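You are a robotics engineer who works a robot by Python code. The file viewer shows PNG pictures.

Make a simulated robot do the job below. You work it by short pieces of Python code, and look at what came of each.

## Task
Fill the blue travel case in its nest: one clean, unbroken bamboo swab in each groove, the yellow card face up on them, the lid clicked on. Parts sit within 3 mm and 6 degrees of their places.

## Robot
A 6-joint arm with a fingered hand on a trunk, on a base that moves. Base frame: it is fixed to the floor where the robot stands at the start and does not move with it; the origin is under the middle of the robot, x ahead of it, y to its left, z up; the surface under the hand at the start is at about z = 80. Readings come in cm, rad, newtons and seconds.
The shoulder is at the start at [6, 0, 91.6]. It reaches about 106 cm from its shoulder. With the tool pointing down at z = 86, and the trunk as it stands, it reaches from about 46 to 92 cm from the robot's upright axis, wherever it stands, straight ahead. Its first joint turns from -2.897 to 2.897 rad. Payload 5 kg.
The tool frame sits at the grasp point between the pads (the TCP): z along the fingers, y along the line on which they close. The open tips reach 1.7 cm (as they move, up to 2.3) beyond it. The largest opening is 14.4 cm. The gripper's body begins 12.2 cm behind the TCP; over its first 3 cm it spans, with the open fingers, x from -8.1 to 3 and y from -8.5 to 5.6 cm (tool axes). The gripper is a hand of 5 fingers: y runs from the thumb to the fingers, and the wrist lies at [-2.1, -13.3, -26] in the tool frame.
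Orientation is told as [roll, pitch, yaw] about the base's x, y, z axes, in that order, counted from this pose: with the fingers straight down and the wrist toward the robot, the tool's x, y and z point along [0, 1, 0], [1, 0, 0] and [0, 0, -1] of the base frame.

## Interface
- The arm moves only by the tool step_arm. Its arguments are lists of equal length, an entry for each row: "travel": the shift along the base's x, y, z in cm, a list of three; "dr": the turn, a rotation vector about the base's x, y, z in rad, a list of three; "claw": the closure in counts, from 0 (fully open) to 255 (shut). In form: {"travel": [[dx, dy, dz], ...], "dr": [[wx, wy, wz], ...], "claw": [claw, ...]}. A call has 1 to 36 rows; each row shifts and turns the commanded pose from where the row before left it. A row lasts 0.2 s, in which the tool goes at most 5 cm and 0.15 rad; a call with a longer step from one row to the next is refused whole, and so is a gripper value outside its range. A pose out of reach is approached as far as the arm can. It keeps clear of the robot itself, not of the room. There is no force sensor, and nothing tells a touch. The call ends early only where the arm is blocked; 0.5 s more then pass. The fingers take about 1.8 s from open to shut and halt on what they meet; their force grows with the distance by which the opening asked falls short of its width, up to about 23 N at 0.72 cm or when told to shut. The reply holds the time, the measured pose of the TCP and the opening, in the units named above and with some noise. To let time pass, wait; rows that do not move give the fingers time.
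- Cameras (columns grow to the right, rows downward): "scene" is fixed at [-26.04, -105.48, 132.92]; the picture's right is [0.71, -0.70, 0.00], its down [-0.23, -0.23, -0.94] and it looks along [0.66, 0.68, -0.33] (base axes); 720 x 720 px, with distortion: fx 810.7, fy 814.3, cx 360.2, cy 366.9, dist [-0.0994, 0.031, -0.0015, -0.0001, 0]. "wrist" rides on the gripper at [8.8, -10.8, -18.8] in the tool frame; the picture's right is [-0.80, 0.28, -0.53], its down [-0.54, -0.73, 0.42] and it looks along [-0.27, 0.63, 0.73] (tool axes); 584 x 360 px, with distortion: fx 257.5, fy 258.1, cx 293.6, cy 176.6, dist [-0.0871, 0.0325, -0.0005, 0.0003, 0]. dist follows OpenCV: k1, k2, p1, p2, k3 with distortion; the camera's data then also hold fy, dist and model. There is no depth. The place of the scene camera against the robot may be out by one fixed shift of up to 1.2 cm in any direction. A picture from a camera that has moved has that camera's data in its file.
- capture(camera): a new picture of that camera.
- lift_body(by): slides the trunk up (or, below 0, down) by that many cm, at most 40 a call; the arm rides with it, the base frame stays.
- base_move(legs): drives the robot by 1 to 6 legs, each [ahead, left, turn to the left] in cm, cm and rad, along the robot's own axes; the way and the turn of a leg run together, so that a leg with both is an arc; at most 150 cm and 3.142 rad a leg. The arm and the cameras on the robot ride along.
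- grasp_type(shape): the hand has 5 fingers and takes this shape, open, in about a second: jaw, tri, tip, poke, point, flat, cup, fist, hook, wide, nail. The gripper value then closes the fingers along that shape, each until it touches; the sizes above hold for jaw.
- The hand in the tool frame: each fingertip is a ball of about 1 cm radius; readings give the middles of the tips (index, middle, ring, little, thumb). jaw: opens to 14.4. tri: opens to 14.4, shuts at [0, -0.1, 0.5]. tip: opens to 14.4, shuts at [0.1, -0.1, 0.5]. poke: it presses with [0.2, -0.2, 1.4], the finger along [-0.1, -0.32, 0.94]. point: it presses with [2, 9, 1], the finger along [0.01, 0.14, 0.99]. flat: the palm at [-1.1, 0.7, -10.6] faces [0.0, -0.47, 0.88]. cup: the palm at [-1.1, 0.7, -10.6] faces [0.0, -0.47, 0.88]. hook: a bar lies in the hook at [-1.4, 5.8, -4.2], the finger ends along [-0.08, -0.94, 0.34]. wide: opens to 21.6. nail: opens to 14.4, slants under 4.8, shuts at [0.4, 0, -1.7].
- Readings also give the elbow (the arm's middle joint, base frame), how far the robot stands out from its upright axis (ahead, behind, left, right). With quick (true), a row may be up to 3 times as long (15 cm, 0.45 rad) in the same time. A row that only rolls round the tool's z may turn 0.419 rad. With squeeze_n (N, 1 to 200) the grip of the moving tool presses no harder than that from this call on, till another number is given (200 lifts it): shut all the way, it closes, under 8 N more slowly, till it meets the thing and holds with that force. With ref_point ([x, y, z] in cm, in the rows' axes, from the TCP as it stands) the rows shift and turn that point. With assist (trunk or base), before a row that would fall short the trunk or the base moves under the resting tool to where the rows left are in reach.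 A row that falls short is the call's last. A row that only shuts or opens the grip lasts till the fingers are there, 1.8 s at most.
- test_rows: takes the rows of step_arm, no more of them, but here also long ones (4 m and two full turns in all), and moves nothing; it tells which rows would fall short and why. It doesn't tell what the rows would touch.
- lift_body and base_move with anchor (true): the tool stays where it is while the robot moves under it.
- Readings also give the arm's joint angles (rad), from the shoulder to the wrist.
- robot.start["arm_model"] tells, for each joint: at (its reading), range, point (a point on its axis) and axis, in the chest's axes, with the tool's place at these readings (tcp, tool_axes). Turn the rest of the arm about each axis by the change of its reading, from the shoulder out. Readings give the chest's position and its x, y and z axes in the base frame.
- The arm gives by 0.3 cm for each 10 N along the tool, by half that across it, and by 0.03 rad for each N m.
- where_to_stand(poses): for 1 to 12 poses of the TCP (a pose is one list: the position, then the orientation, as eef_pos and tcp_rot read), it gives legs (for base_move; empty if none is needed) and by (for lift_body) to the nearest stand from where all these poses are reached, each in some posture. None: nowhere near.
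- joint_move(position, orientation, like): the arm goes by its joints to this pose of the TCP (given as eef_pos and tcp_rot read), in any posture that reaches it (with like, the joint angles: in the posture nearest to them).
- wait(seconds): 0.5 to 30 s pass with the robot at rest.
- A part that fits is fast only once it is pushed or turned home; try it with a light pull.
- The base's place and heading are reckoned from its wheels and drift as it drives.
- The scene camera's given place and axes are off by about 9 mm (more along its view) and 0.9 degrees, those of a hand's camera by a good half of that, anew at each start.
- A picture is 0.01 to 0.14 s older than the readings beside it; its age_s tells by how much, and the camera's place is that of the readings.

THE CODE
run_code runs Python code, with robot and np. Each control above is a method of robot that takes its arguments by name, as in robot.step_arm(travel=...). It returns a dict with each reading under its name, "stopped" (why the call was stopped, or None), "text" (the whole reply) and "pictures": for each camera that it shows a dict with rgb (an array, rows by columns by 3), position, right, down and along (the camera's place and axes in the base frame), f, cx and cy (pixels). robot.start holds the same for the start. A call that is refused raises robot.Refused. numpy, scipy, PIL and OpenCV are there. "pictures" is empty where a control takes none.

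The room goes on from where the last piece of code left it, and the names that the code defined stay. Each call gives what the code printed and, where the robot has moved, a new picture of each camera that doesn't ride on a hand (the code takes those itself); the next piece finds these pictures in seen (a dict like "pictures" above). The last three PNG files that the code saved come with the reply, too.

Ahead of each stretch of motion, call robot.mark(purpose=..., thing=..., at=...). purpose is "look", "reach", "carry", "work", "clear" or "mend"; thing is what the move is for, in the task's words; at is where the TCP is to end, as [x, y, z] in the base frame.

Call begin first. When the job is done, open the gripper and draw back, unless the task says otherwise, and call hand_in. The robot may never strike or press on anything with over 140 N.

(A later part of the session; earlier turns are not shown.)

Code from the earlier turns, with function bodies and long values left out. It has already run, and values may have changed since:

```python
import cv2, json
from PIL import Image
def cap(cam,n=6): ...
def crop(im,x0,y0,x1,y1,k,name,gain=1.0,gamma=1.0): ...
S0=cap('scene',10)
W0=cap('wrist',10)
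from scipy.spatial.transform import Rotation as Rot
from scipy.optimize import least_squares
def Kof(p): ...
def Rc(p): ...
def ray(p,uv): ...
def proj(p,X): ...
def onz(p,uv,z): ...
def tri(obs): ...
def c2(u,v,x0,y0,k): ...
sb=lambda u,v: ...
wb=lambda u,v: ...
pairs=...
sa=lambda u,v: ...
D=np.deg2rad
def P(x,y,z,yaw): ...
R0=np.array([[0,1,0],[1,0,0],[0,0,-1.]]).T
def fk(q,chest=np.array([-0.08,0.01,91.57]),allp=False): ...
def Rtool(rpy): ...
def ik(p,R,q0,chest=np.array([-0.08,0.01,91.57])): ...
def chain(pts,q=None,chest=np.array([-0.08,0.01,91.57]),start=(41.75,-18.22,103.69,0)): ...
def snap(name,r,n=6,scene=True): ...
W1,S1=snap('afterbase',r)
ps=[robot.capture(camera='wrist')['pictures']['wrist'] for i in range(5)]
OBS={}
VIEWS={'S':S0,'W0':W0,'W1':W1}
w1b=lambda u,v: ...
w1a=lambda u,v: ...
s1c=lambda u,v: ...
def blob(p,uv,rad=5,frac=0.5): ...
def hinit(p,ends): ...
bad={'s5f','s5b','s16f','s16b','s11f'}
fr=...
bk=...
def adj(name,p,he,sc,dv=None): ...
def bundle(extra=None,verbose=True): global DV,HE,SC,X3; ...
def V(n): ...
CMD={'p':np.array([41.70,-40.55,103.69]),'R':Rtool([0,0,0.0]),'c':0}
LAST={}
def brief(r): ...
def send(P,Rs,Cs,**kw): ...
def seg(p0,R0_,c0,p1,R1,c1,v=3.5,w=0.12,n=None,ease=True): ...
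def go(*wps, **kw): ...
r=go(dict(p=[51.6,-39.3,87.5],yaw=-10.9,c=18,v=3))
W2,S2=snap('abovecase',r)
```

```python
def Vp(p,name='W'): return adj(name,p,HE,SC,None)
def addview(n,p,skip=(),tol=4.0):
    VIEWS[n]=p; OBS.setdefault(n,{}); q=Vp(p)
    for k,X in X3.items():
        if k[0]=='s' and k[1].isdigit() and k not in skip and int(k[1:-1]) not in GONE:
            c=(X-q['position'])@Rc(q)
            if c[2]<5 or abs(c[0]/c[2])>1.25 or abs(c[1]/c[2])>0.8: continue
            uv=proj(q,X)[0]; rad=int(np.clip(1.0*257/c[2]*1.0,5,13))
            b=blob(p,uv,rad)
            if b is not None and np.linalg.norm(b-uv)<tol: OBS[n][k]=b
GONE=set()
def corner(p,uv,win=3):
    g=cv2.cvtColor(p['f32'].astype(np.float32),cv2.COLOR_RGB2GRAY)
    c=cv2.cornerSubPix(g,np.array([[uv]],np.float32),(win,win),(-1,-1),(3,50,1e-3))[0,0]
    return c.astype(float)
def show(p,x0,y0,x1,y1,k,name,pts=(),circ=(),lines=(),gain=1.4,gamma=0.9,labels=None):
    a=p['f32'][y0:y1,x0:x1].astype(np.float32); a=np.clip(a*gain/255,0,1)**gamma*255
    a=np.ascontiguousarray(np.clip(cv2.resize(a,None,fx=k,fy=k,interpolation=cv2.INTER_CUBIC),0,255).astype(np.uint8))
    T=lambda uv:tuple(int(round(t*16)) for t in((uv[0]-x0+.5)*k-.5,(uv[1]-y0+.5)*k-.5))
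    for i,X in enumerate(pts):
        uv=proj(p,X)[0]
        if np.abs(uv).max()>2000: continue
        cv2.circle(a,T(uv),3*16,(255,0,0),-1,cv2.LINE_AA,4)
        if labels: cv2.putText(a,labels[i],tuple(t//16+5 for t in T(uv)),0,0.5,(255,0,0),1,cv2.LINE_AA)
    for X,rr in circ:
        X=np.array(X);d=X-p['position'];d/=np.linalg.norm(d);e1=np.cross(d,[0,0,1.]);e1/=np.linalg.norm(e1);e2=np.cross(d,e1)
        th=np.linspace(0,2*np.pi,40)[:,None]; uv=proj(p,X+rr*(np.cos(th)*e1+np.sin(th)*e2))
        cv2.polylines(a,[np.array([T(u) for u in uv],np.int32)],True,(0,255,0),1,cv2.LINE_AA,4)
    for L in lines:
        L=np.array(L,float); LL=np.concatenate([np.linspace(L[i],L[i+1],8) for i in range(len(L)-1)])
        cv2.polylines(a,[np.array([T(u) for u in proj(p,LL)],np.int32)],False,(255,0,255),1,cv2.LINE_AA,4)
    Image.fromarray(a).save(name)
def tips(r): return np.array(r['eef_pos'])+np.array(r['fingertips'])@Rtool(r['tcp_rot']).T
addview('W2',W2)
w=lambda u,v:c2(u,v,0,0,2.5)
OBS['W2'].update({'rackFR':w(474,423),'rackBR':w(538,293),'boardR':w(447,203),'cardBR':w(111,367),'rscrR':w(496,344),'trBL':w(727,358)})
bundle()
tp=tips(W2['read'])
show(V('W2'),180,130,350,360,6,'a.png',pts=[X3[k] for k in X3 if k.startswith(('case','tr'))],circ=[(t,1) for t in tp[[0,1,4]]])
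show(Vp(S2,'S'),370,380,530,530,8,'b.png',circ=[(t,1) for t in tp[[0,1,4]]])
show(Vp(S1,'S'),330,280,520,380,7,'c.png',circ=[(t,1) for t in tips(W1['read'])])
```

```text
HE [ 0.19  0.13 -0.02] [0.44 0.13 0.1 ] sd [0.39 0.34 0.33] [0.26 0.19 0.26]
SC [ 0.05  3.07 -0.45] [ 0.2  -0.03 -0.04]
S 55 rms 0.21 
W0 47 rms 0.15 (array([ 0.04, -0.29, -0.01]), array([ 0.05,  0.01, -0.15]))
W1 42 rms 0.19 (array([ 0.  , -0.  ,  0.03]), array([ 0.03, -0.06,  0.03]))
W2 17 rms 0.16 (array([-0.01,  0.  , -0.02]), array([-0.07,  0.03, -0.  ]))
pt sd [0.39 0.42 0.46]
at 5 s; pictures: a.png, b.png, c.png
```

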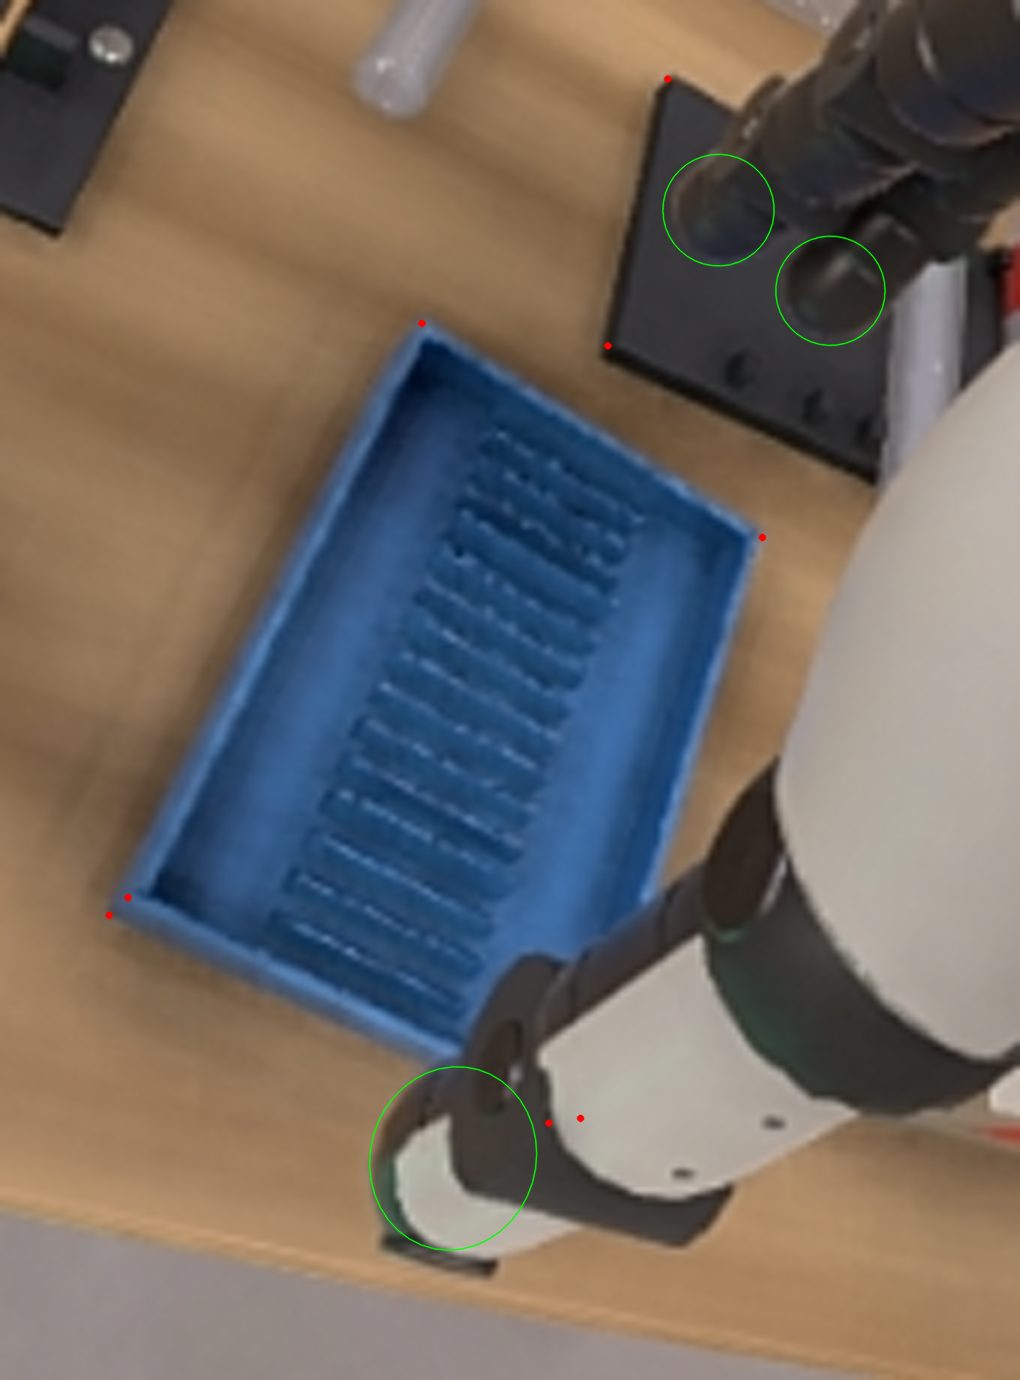

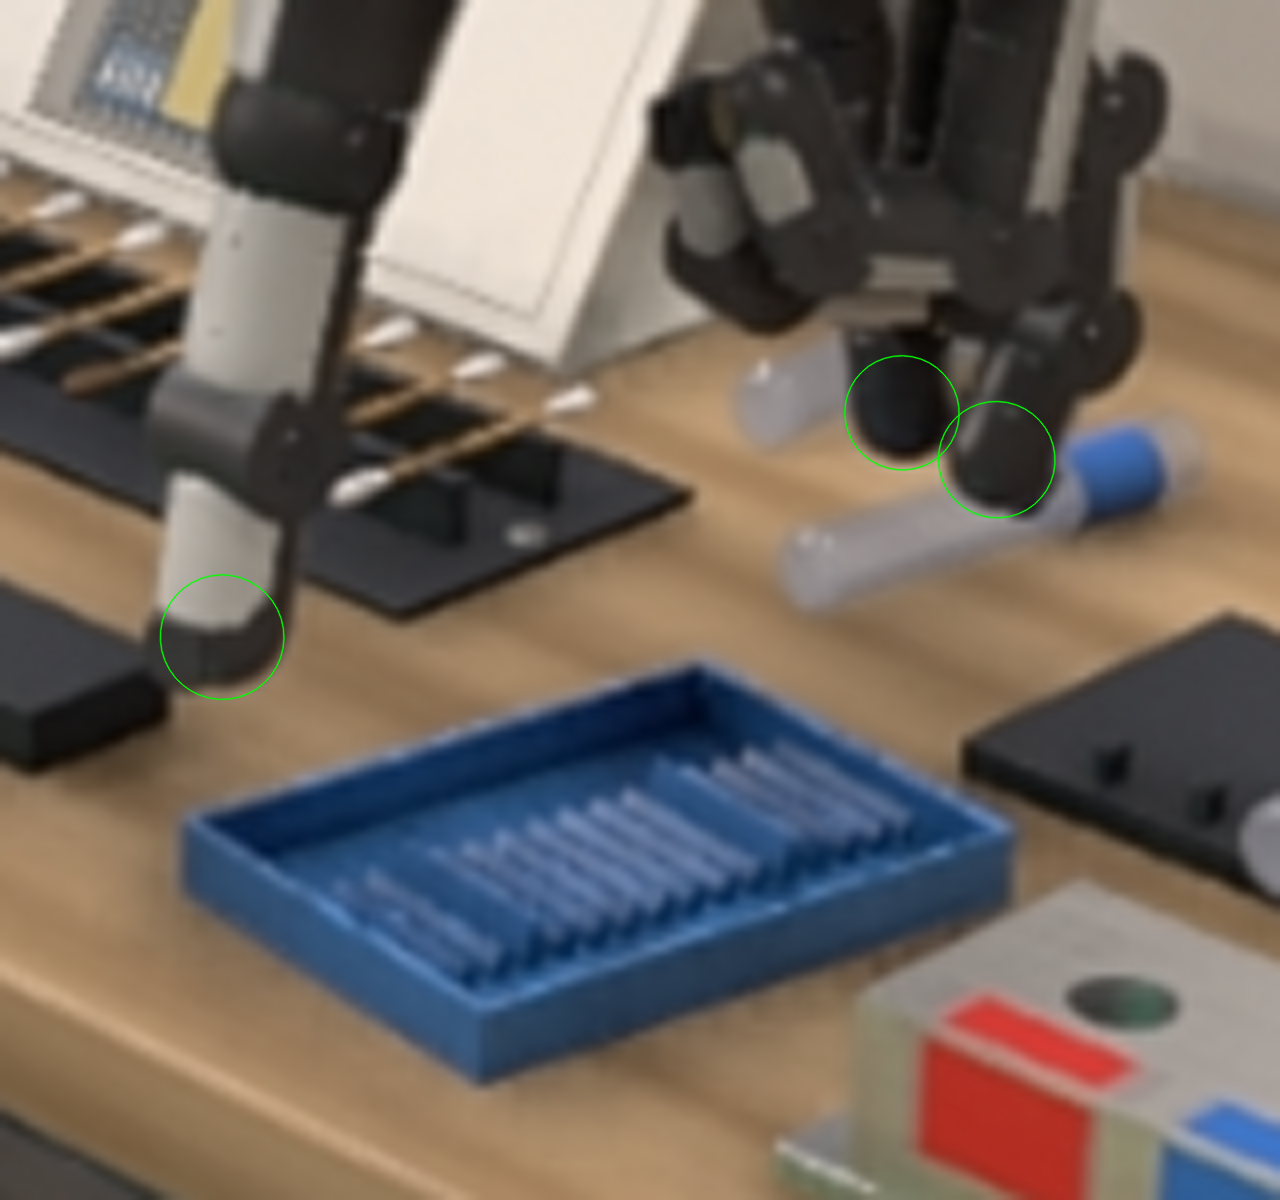

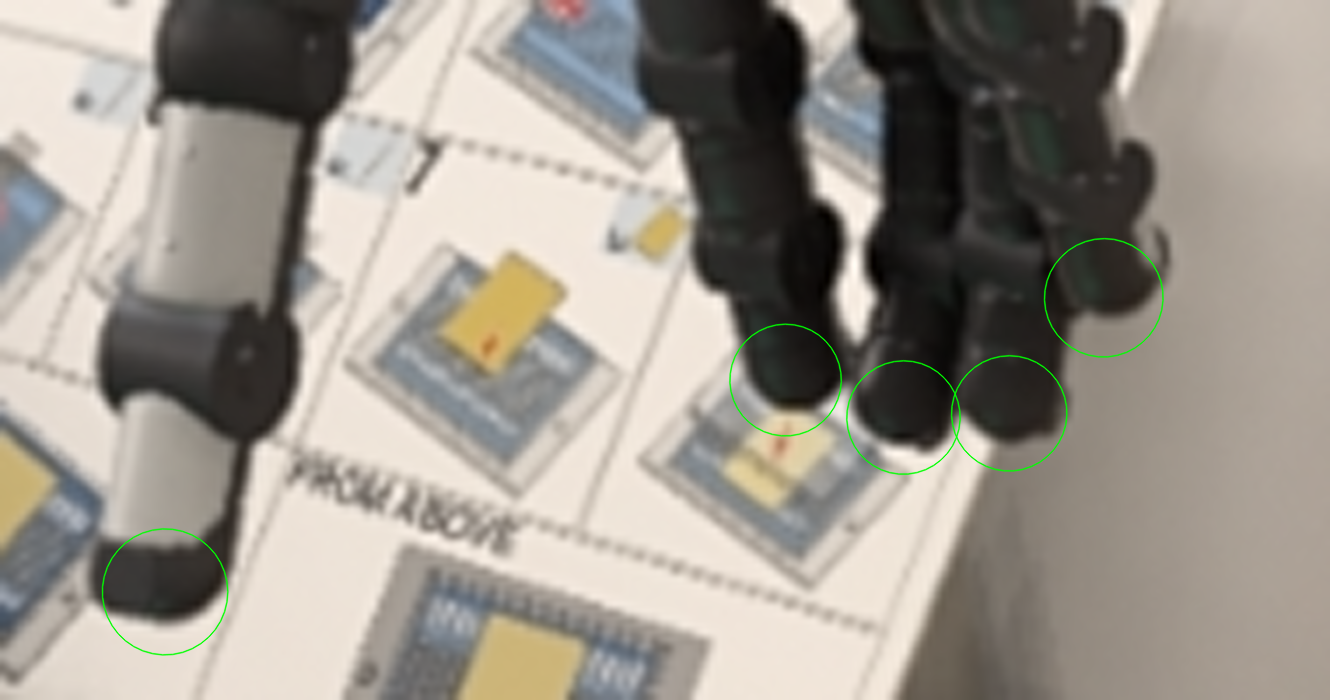

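```python
w2=lambda u,v:c2(u,v,180,130,6)
OBS['W2'].update({'caseA':w2(128,897),'caseB':w2(423,321),'caseC':w2(763,537),'caseAb':w2(107,915),'trFL':w2(606,346)})
ANCH=[]  # (view name of pose, camera, point in base (reading), uv, sigma)
t2=tips(W2['read']);t1=tips(W1['read'])
for X,uv in zip(t2[[0,1,4]],[(902,405),(1000,452),(225,630)]): ANCH.append(('W2','S',X,c2(*uv,370,380,8),0.7))
for X,uv in zip(t1[[0,1,2,4]],[(790,358),(905,393),(1010,392),(165,566)]): ANCH.append(('W1','S',X,c2(*uv,330,280,7),0.7))
for X,uv in zip(t2[[0,1,4]],[(718,210),(830,291),(455,1160)]): ANCH.append(('W2','W',X,w2(*uv),0.9))
def extra(he,sc,dv,X):
    r=[]
    for n,cam,P_,uv,sg in ANCH:
        q=adj('S',S0,he,sc) if cam=='S' else adj(n,VIEWS[n],he,sc,None)
        r.append((proj(q,P_)[0]-uv)/sg)
    # level things are level
    zs=np.array([X[k][2] for k in X if k[0]=='s' and k[1].isdigit() and k[-1]=='f']); r.append((zs-zs.mean())/0.05)
    zs=np.array([X[k][2] for k in X if k[0]=='s' and k[1].isdigit() and k[-1]=='b']); r.append((zs-zs.mean())/0.05)
    zs=np.array([X[k][2] for k in ('caseA','caseB','caseC','caseD')]); r.append((zs-zs.mean())/0.05)
    return np.concatenate(r)
bundle(extra)
print(extra(HE,SC,DV,X3)[:20].reshape(-1,2))
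for k,v in X3.items():
    if not k[1].isdigit() or k in('s1f','s1b','s19f','s19b'): print(k,v)
C=np.array([X3['case'+k] for k in 'ABCD']);print(C.mean(0),np.rad2deg(np.arctan2(*(C[1]-C[0]+C[2]-C[3])[1::-1])),np.linalg.norm(C-np.roll(C,1,0),axis=1))
```

```text
HE [0.17 0.19 0.16] [0.44 0.06 0.36] sd [0.07 0.11 0.1 ] [0.2  0.13 0.19]
SC [ 0.09  3.31 -1.66] [0.66 0.06 0.02]
S 55 rms 0.22 
W0 47 rms 0.15 (array([ 0.11, -0.34, -0.01]), array([ 0.02, -0.02, -0.24]))
W1 42 rms 0.19 (array([ 0.  , -0.01,  0.01]), array([ 0.03, -0.03,  0.  ]))
W2 22 rms 0.15 (array([-0.02,  0.02, -0.03]), array([-0.01,  0.03,  0.01]))
pt sd [0.14 0.13 0.1 ]
[[ 0.43 -0.19]
 [ 0.01 -0.4 ]
 [-0.51 -0.81]
 [-0.82  0.94]
 [-0.06  1.24]
 [ 0.23  0.36]
 [-0.33  0.48]
 [ 0.32 -0.68]
 [ 0.5  -0.78]
 [ 0.37  0.08]]
boardL [69.98 17.73 80.62]
boardR [ 68.65 -24.18  80.48]
cardBL [ 52.63 -13.36  81.66]
cardBR [ 53.54 -18.42  81.59]
cardFL [ 45.2  -14.68  81.6 ]
cardFR [ 46.15 -19.7   81.46]
caseA [ 46.92 -34.22  81.51]
caseAb [ 46.83 -34.27  80.15]
caseB [ 58.21 -36.38  81.56]
caseC [ 56.62 -44.55  81.56]
caseD [ 45.29 -42.29  81.53]
caseDb [ 45.26 -42.38  80.26]
nestBR [ 55.61 -11.5   80.53]
nestFL [45.77  4.64 80.52]
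nestFR [ 45.29 -11.25  80.59]
rackBR [ 65.93 -29.98  80.36]
rackFL [59.44 18.39 80.09]
rackFR [ 57.65 -29.71  80.31]
rscrR [ 61.89 -29.17  80.44]
s19b [ 64.93 -27.54  81.85]
s19f [ 58.83 -27.35  81.86]
s1b [66.38 15.69 81.85]
s1f [60.31 15.9  81.85]
scrL [50.86  3.67 80.89]
scrR [ 50.35 -10.65  80.88]
trBL [ 67.84 -41.01  80.73]
trFL [ 60.11 -40.77  80.56]
[ 51.76 -39.36  81.54] -11.057520442911994 [ 8.24 11.5   8.33 11.55]
at 5 s; pictures: none, as the robot has not moved
```

```python
robot.mark(purpose='reach',thing='blue travel case',at=[51.76,-39.4,81.8])
r=go(dict(p=[51.72,-39.4,82.5],yaw=-11.0,c=26,v=1.5))
print(r['fingertips'])
W3,S3=snap('atcase',r)
addview('W3',W3)
tp=tips(r)
show(Vp(W3),170,120,380,360,6,'a.png',pts=[X3[k] for k in X3 if k.startswith(('case','tr'))],circ=[(t,.88) for t in tp[[0,1,4]]])
show(Vp(S3,'S'),370,410,530,530,8,'b.png',circ=[(t,.88) for t in tp[[0,1,4]]])
```

```text
t 5.9 pos [51.67, -39.42, 82.55] rot [0.0, 0.005, -0.195] w 12.81 stop None | cmd [ 51.72 -39.4   82.5 ] [0.0, 0.0, -0.192]
[[1.11, 7.52, 0.58], [-1.31, 7.49, 0.5], [-3.56, -1.01, -7.94], [-5.22, -1.17, -8.76], [0.0, -7.6, 0.44]]
at 6 s; pictures: scene, a.png, b.png
```

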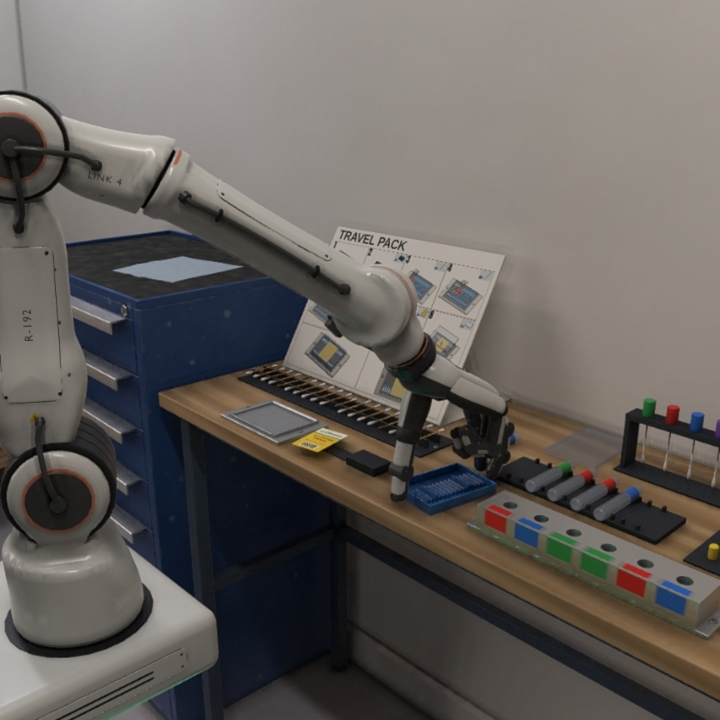

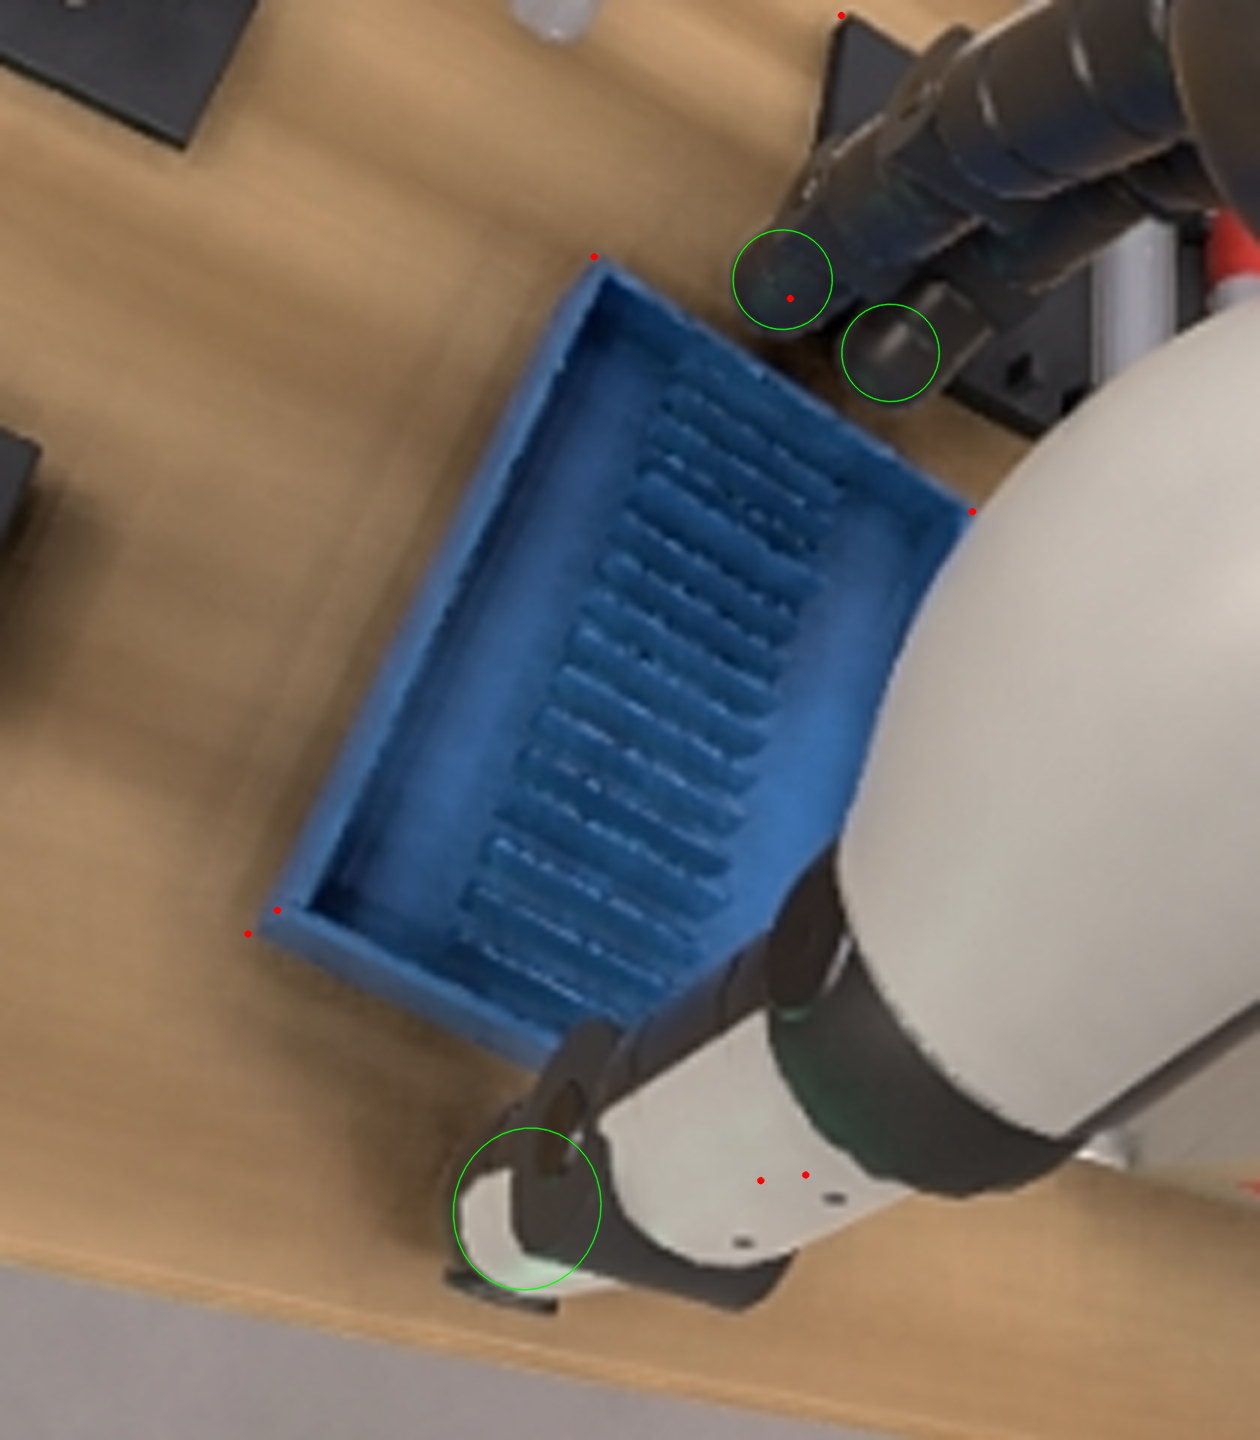

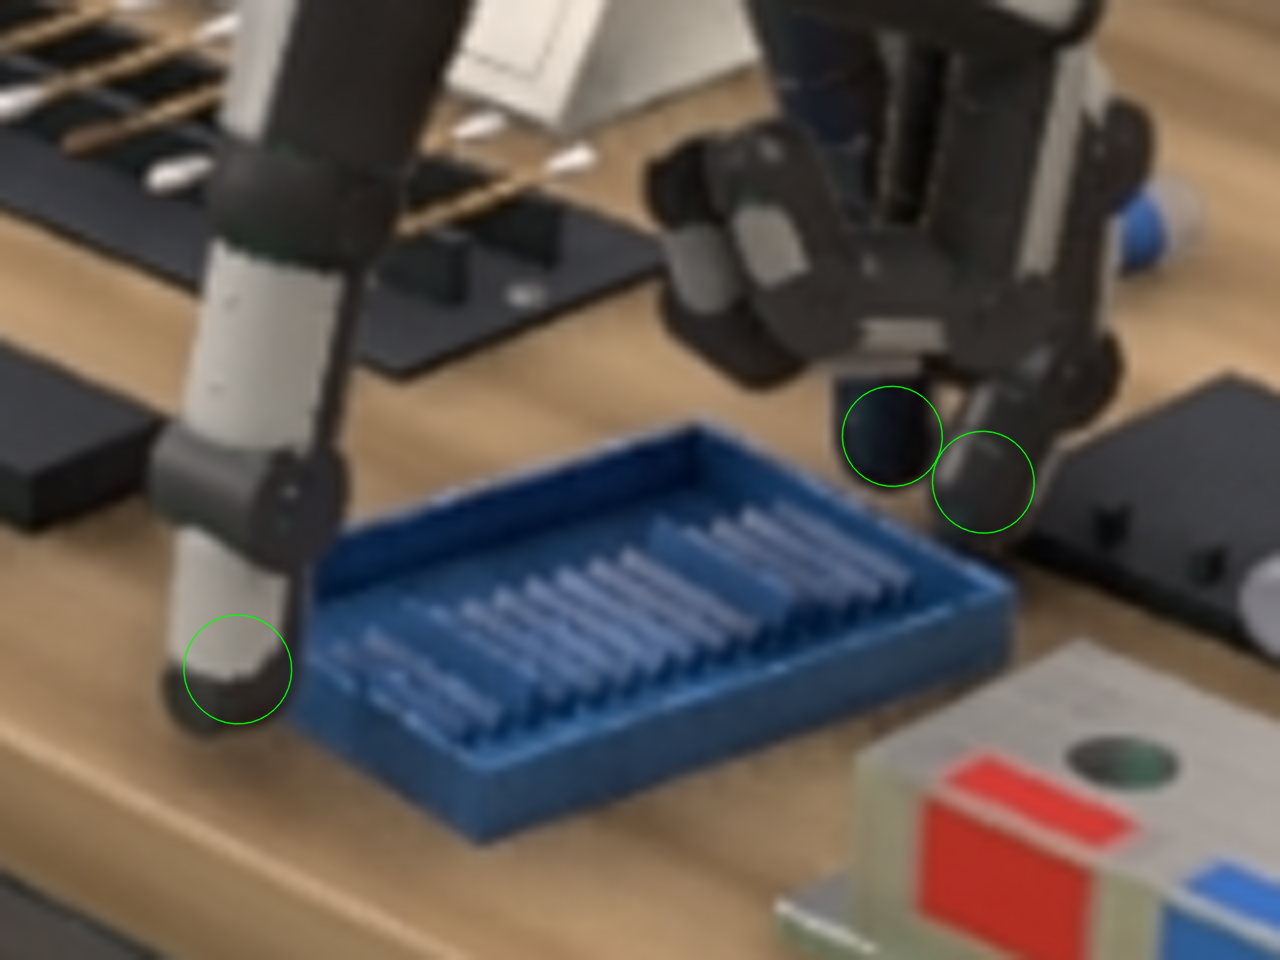

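```python
w3=lambda u,v:c2(u,v,170,120,6)
OBS['W3'].update({'caseA':w3(282,908),'caseB':w3(598,254),'caseAb':w3(254,932),'rackFR':w3(184,153),'trBL':w3(848,10)})
t3=tips(W3['read'])
for X,uv in zip(t3[[0,1,4]],[(885,440),(980,490),(235,675)]): ANCH.append(('W3','S',X,c2(*uv,370,410,8),0.7))
for X,uv in zip(t3[[0,1,4]],[(780,285),(890,357),(527,1205)]): ANCH.append(('W3','W',X,w3(*uv),0.9))
bundle(extra)
for k,v in X3.items():
    if not k[1].isdigit() or k in('s1f','s1b','s19f','s19b'): print(k,v)
C=np.array([X3['case'+k] for k in 'ABCD']);print(C.mean(0),np.rad2deg(np.arctan2(*(C[1]-C[0]+C[2]-C[3])[1::-1])),np.linalg.norm(C-np.roll(C,1,0),axis=1))
def ortho(p,c,z,half,res=0.02,yaw=0):
    # top view: image up = +x, left = +y
    n0,n1=int(2*half[0]/res),int(2*half[1]/res)
    a=(n0/2-0.5-np.arange(n0))*res;b=(n1/2-0.5-np.arange(n1))*res
    A,B=np.meshgrid(a,b,indexing='ij');cs,sn=np.cos(D(yaw)),np.sin(D(yaw))
    X=np.stack([c[0]+A*cs-B*sn,c[1]+A*sn+B*cs,np.full_like(A,z)],-1).reshape(-1,3)
    cc=(X-p['position'])@Rc(p);x=cc[:,0]/cc[:,2];y=cc[:,1]/cc[:,2];k1,k2,p1,p2,k3=p['dist'];r2=x*x+y*y;f=1+k1*r2+k2*r2*r2
    u=p['f']*(x*f+2*p1*x*y+p2*(r2+2*x*x))+p['cx'];v=p['fy']*(y*f+p1*(r2+2*y*y)+2*p2*x*y)+p['cy']
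    return cv2.remap(p['f32'].astype(np.float32),u.reshape(n0,n1).astype(np.float32),v.reshape(n0,n1).astype(np.float32),cv2.INTER_CUBIC)
def saveo(im,name,res=0.02,gain=1.5,gamma=0.9,ticks=True,xs=(),ys=()):
    a=np.ascontiguousarray((np.clip(im*gain/255,0,1)**gamma*255).astype(np.uint8));n0,n1=a.shape[:2]
    if ticks:
        for t in range(-30,31):
            r_=int(round(n0/2-.5-t/res));c_=int(round(n1/2-.5-t/res))
            if 0<=r_<n0: cv2.line(a,(0,r_),(15,r_),(255,255,0),1);cv2.putText(a,str(t),(17,r_+4),0,0.4,(255,255,0),1)
            if 0<=c_<n1: cv2.line(a,(c_,0),(c_,15),(255,255,0),1);cv2.putText(a,str(t),(c_-5,27),0,0.4,(255,255,0),1)
    for t in xs:
        r_=int(round(n0/2-.5-t/res)); a[r_,::3]=(255,0,0)
    for t in ys:
        c_=int(round(n1/2-.5-t/res)); a[::3,c_]=(255,0,0)
    if name: Image.fromarray(a).save(name)
    return a
cc=C.mean(0)
Image.fromarray(np.hstack([saveo(ortho(V(n),cc,cc[2]-0.6,(7,5),0.02,-11),None,gain=2.2) for n in('W2','W3','S')])).save('a.png')
nc=(X3['scrL']+X3['scrR'])/2
Image.fromarray(np.vstack([saveo(ortho(V(n),nc,80.8,(6,9),0.02,-2),None,gain=1.2) for n in('W0','S')])).save('b.png')
```

```text
HE [0.17 0.17 0.12] [0.45 0.11 0.37] sd [0.06 0.09 0.08] [0.17 0.12 0.17]
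SC [ 0.05  3.37 -1.77] [ 0.72  0.11 -0.05]
S 55 rms 0.23 
W0 47 rms 0.16 (array([ 0.13, -0.36, -0.02]), array([ 0.01, -0.01, -0.27]))
W1 42 rms 0.19 (array([ 0.  , -0.02,  0.01]), array([ 0.01, -0.05, -0.01]))
W2 22 rms 0.17 (array([-0.01, -0.01, -0.02]), array([-0.03,  0.01, -0.01]))
W3 14 rms 0.21 (array([-0.01,  0.04, -0.  ]), array([0.05, 0.03, 0.02]))
pt sd [0.12 0.1  0.09]
boardL [70.   17.64 80.7 ]
boardR [ 68.65 -24.22  80.56]
cardBL [ 52.67 -13.39  81.71]
cardBR [ 53.57 -18.44  81.64]
cardFL [ 45.24 -14.7   81.63]
cardFR [ 46.18 -19.72  81.49]
caseA [ 46.95 -34.22  81.55]
caseAb [ 46.86 -34.29  80.18]
caseB [ 58.26 -36.39  81.61]
caseC [ 56.63 -44.57  81.61]
caseD [ 45.31 -42.31  81.57]
caseDb [ 45.28 -42.39  80.3 ]
nestBR [ 55.64 -11.53  80.58]
nestFL [45.83  4.61 80.54]
nestFR [ 45.33 -11.28  80.62]
rackBR [ 65.94 -30.01  80.44]
rackFL [59.49 18.33 80.15]
rackFR [ 57.65 -29.74  80.37]
rscrR [ 61.91 -29.2   80.51]
s19b [ 64.94 -27.58  81.92]
s19f [ 58.85 -27.39  81.92]
s1b [66.41 15.61 81.92]
s1f [60.34 15.84 81.91]
scrL [50.91  3.63 80.92]
scrR [ 50.38 -10.68  80.92]
trBL [ 67.86 -41.04  80.84]
trFL [ 60.12 -40.79  80.62]
[ 51.79 -39.37  81.58] -11.079523480719505 [ 8.25 11.51  8.34 11.54]
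at 6 s; pictures: a.png, b.png
```

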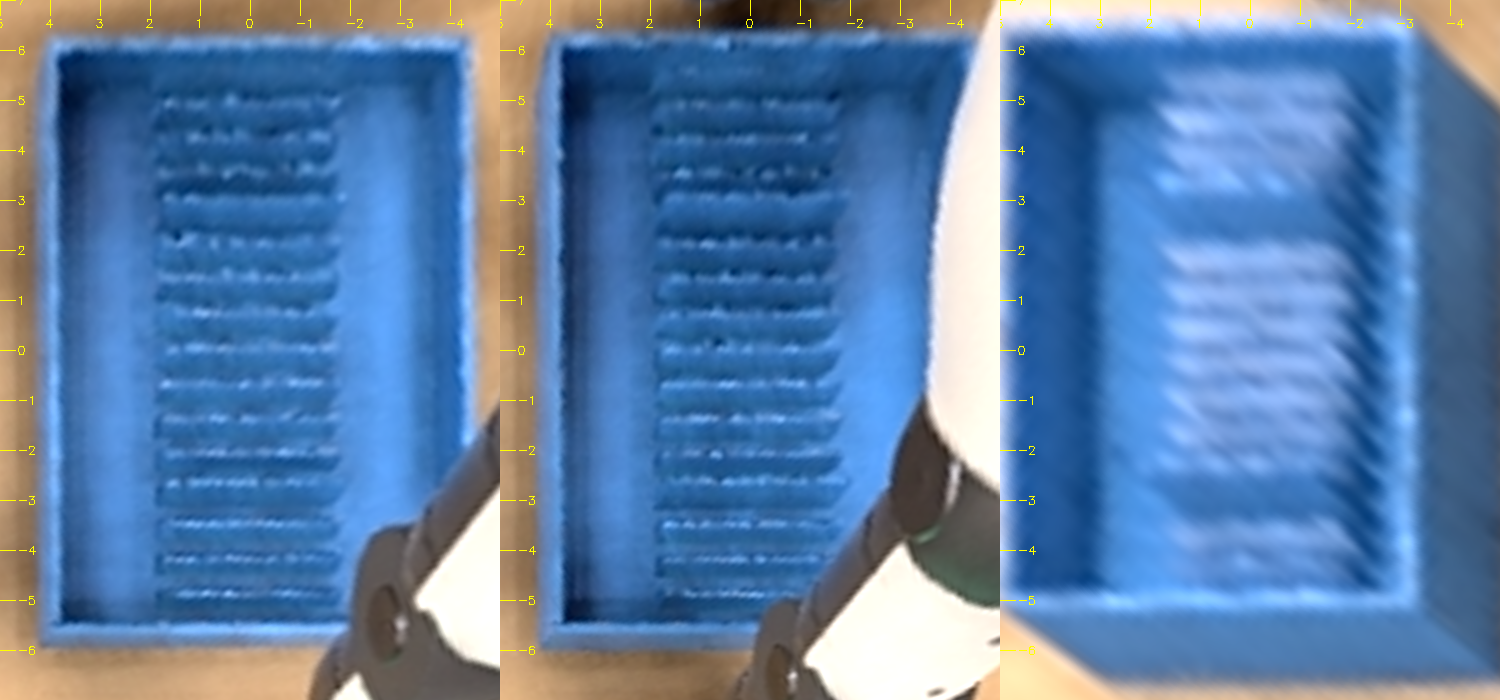

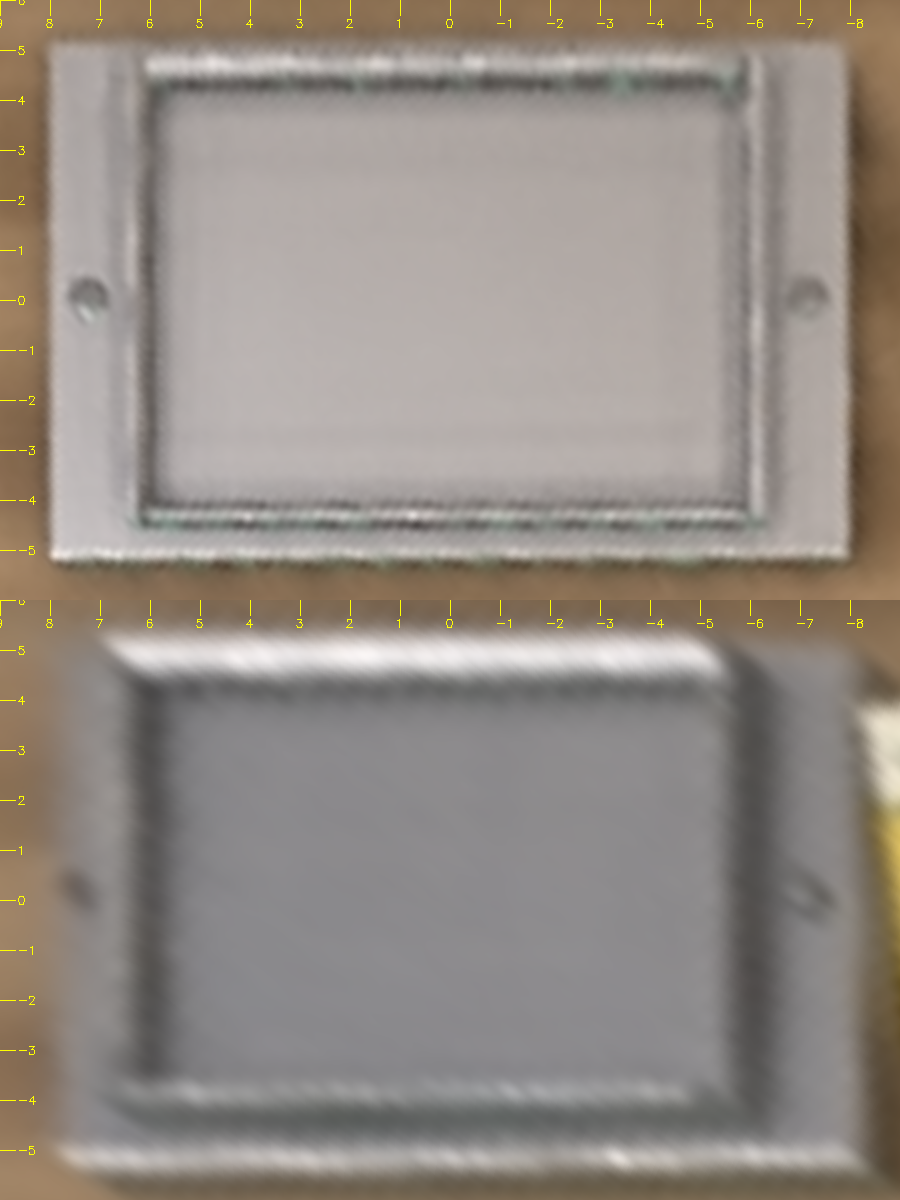

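```python
robot.mark(purpose='reach',thing='blue travel case',at=[51.8,-39.38,81.9])
r=go(dict(p=[51.8,-39.38,81.88],n=2),dict(c=80,n=1),dict(n=1),squeeze_n=8)
print(r['fingertips'])
W4,S4=snap('gripcase',r)
tp=tips(r)
show(Vp(W4),170,120,380,360,6,'a.png',pts=[X3[k] for k in X3 if k.startswith(('case','tr'))],circ=[(t,.88) for t in tp[[0,1,4]]])
show(Vp(S4,'S'),370,410,530,530,8,'b.png',circ=[(t,.88) for t in tp[[0,1,4]]])
```

```text
t 7.8 pos [51.87, -39.49, 81.9] rot [0.0, 0.005, -0.195] w 11.4 stop None | cmd [ 51.8  -39.38  81.88] [0.0, 0.0, -0.192]
[[1.25, 6.69, 0.61], [-1.31, 6.74, 0.5], [-3.48, -0.9, -8.75], [-5.2, -1.0, -9.58], [-0.02, -6.73, 0.55]]
at 8 s; pictures: scene, a.png, b.png
```

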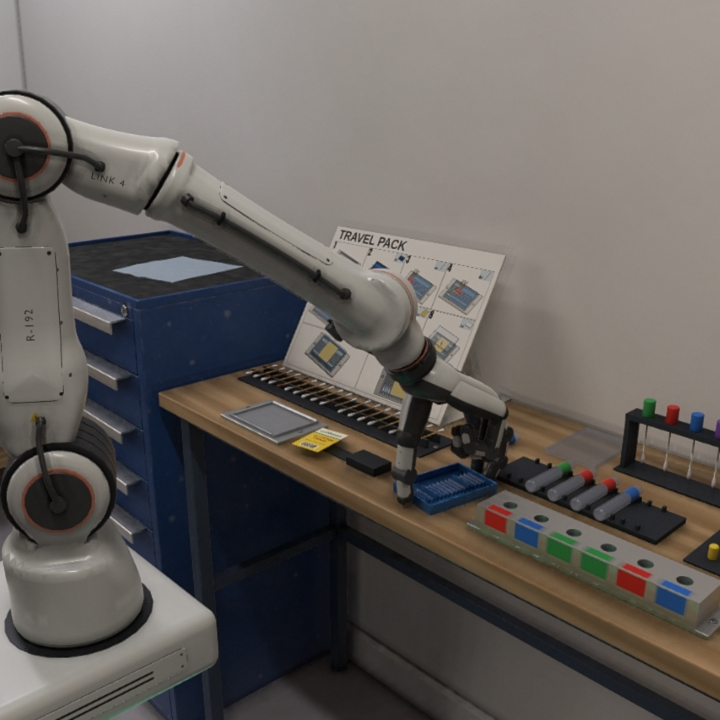

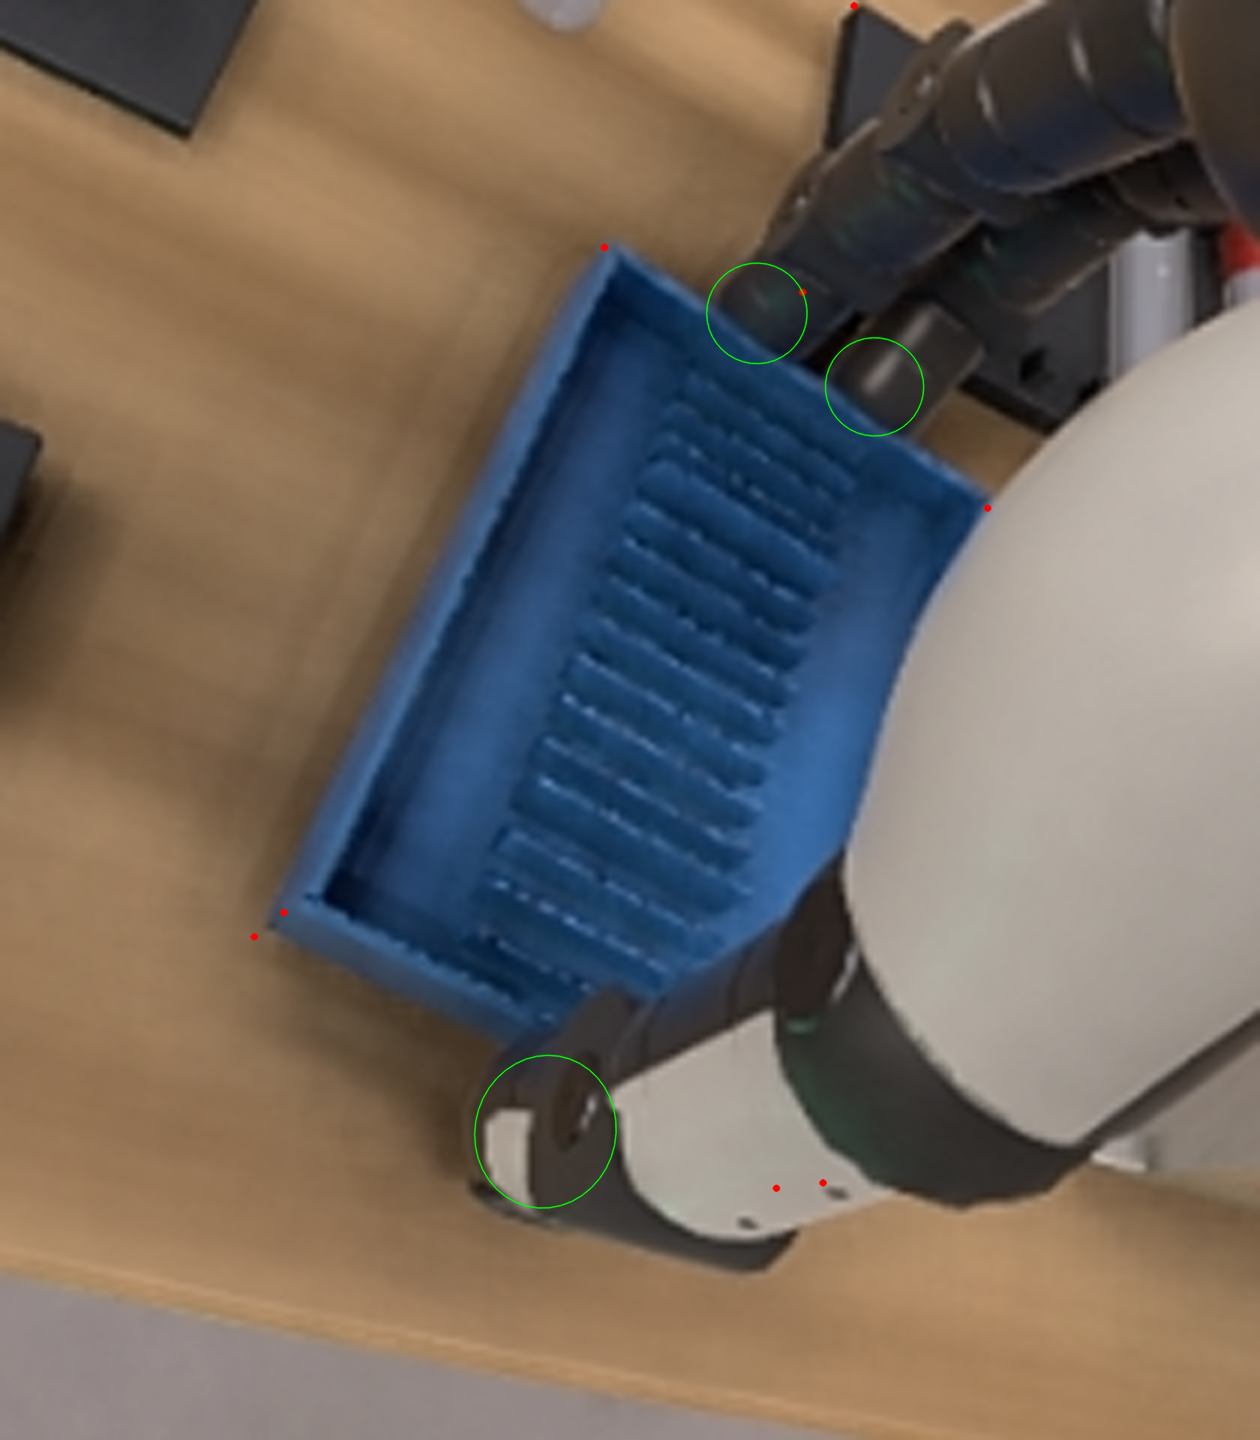

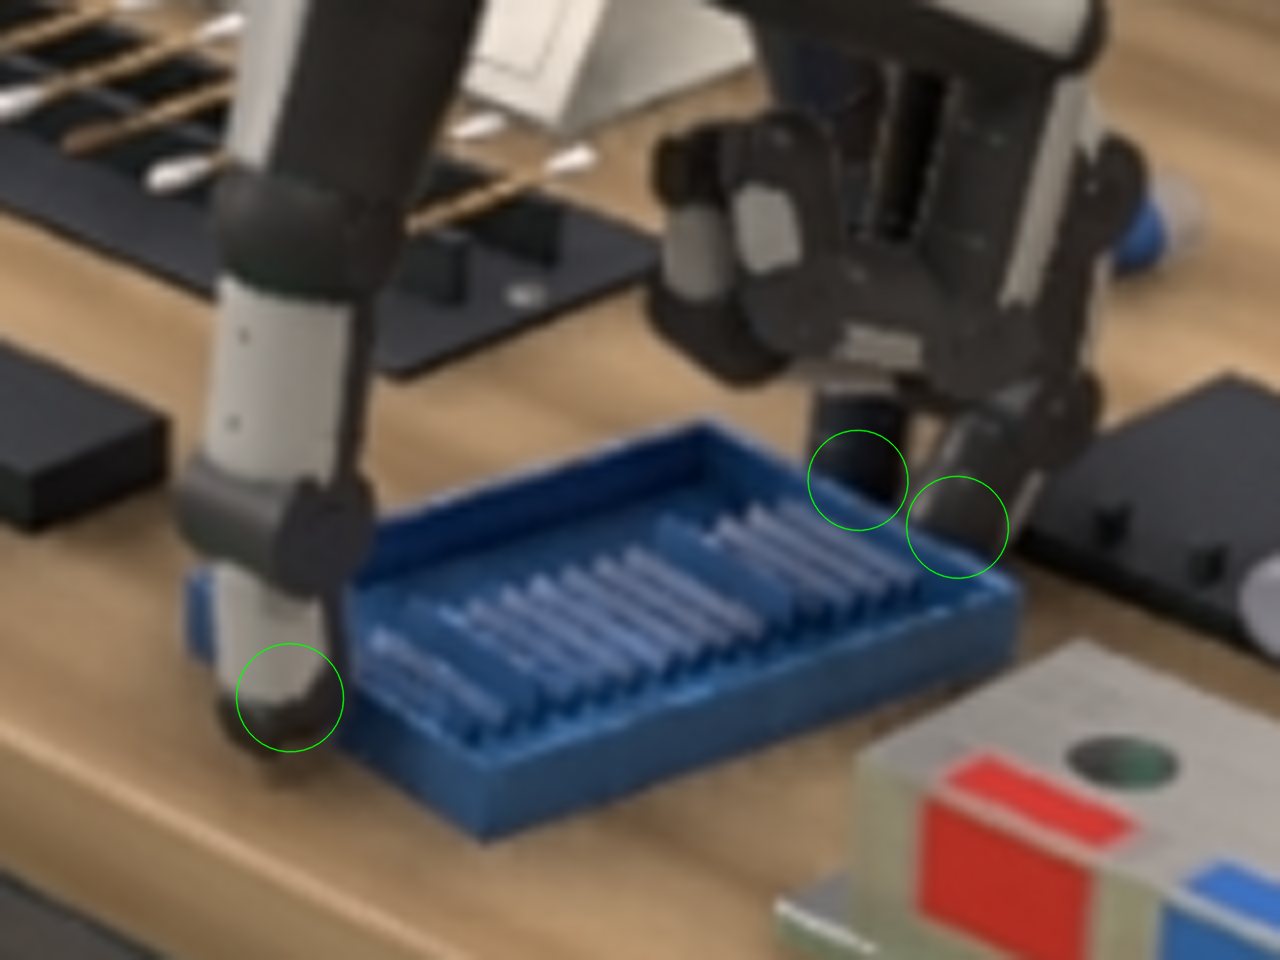

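```python
robot.mark(purpose='carry',thing='blue travel case',at=[50.6,-3.5,82.3])
r=go(dict(p=[51.8,-39.0,85.5],v=1.2),dict(p=[51.2,-21,88],yaw=40,v=3))
W5,S5=snap('carry1',r)
print(r['fingertips'])
crop(W5['f32'],0,0,584,360,2.5,'b.png',1.3,0.9)
```

```text
t 10.7 pos [51.28, -20.99, 88.04] rot [-0.002, -0.003, 0.698] w 11.4 stop None | cmd [ 51.2 -21.   88. ] [0.0, 0.0, 0.698]
[[1.25, 6.69, 0.61], [-1.31, 6.74, 0.5], [-3.59, -0.75, -9.33], [-5.36, -0.82, -9.95], [-0.02, -6.73, 0.55]]
at 11 s; pictures: scene, b.png
```

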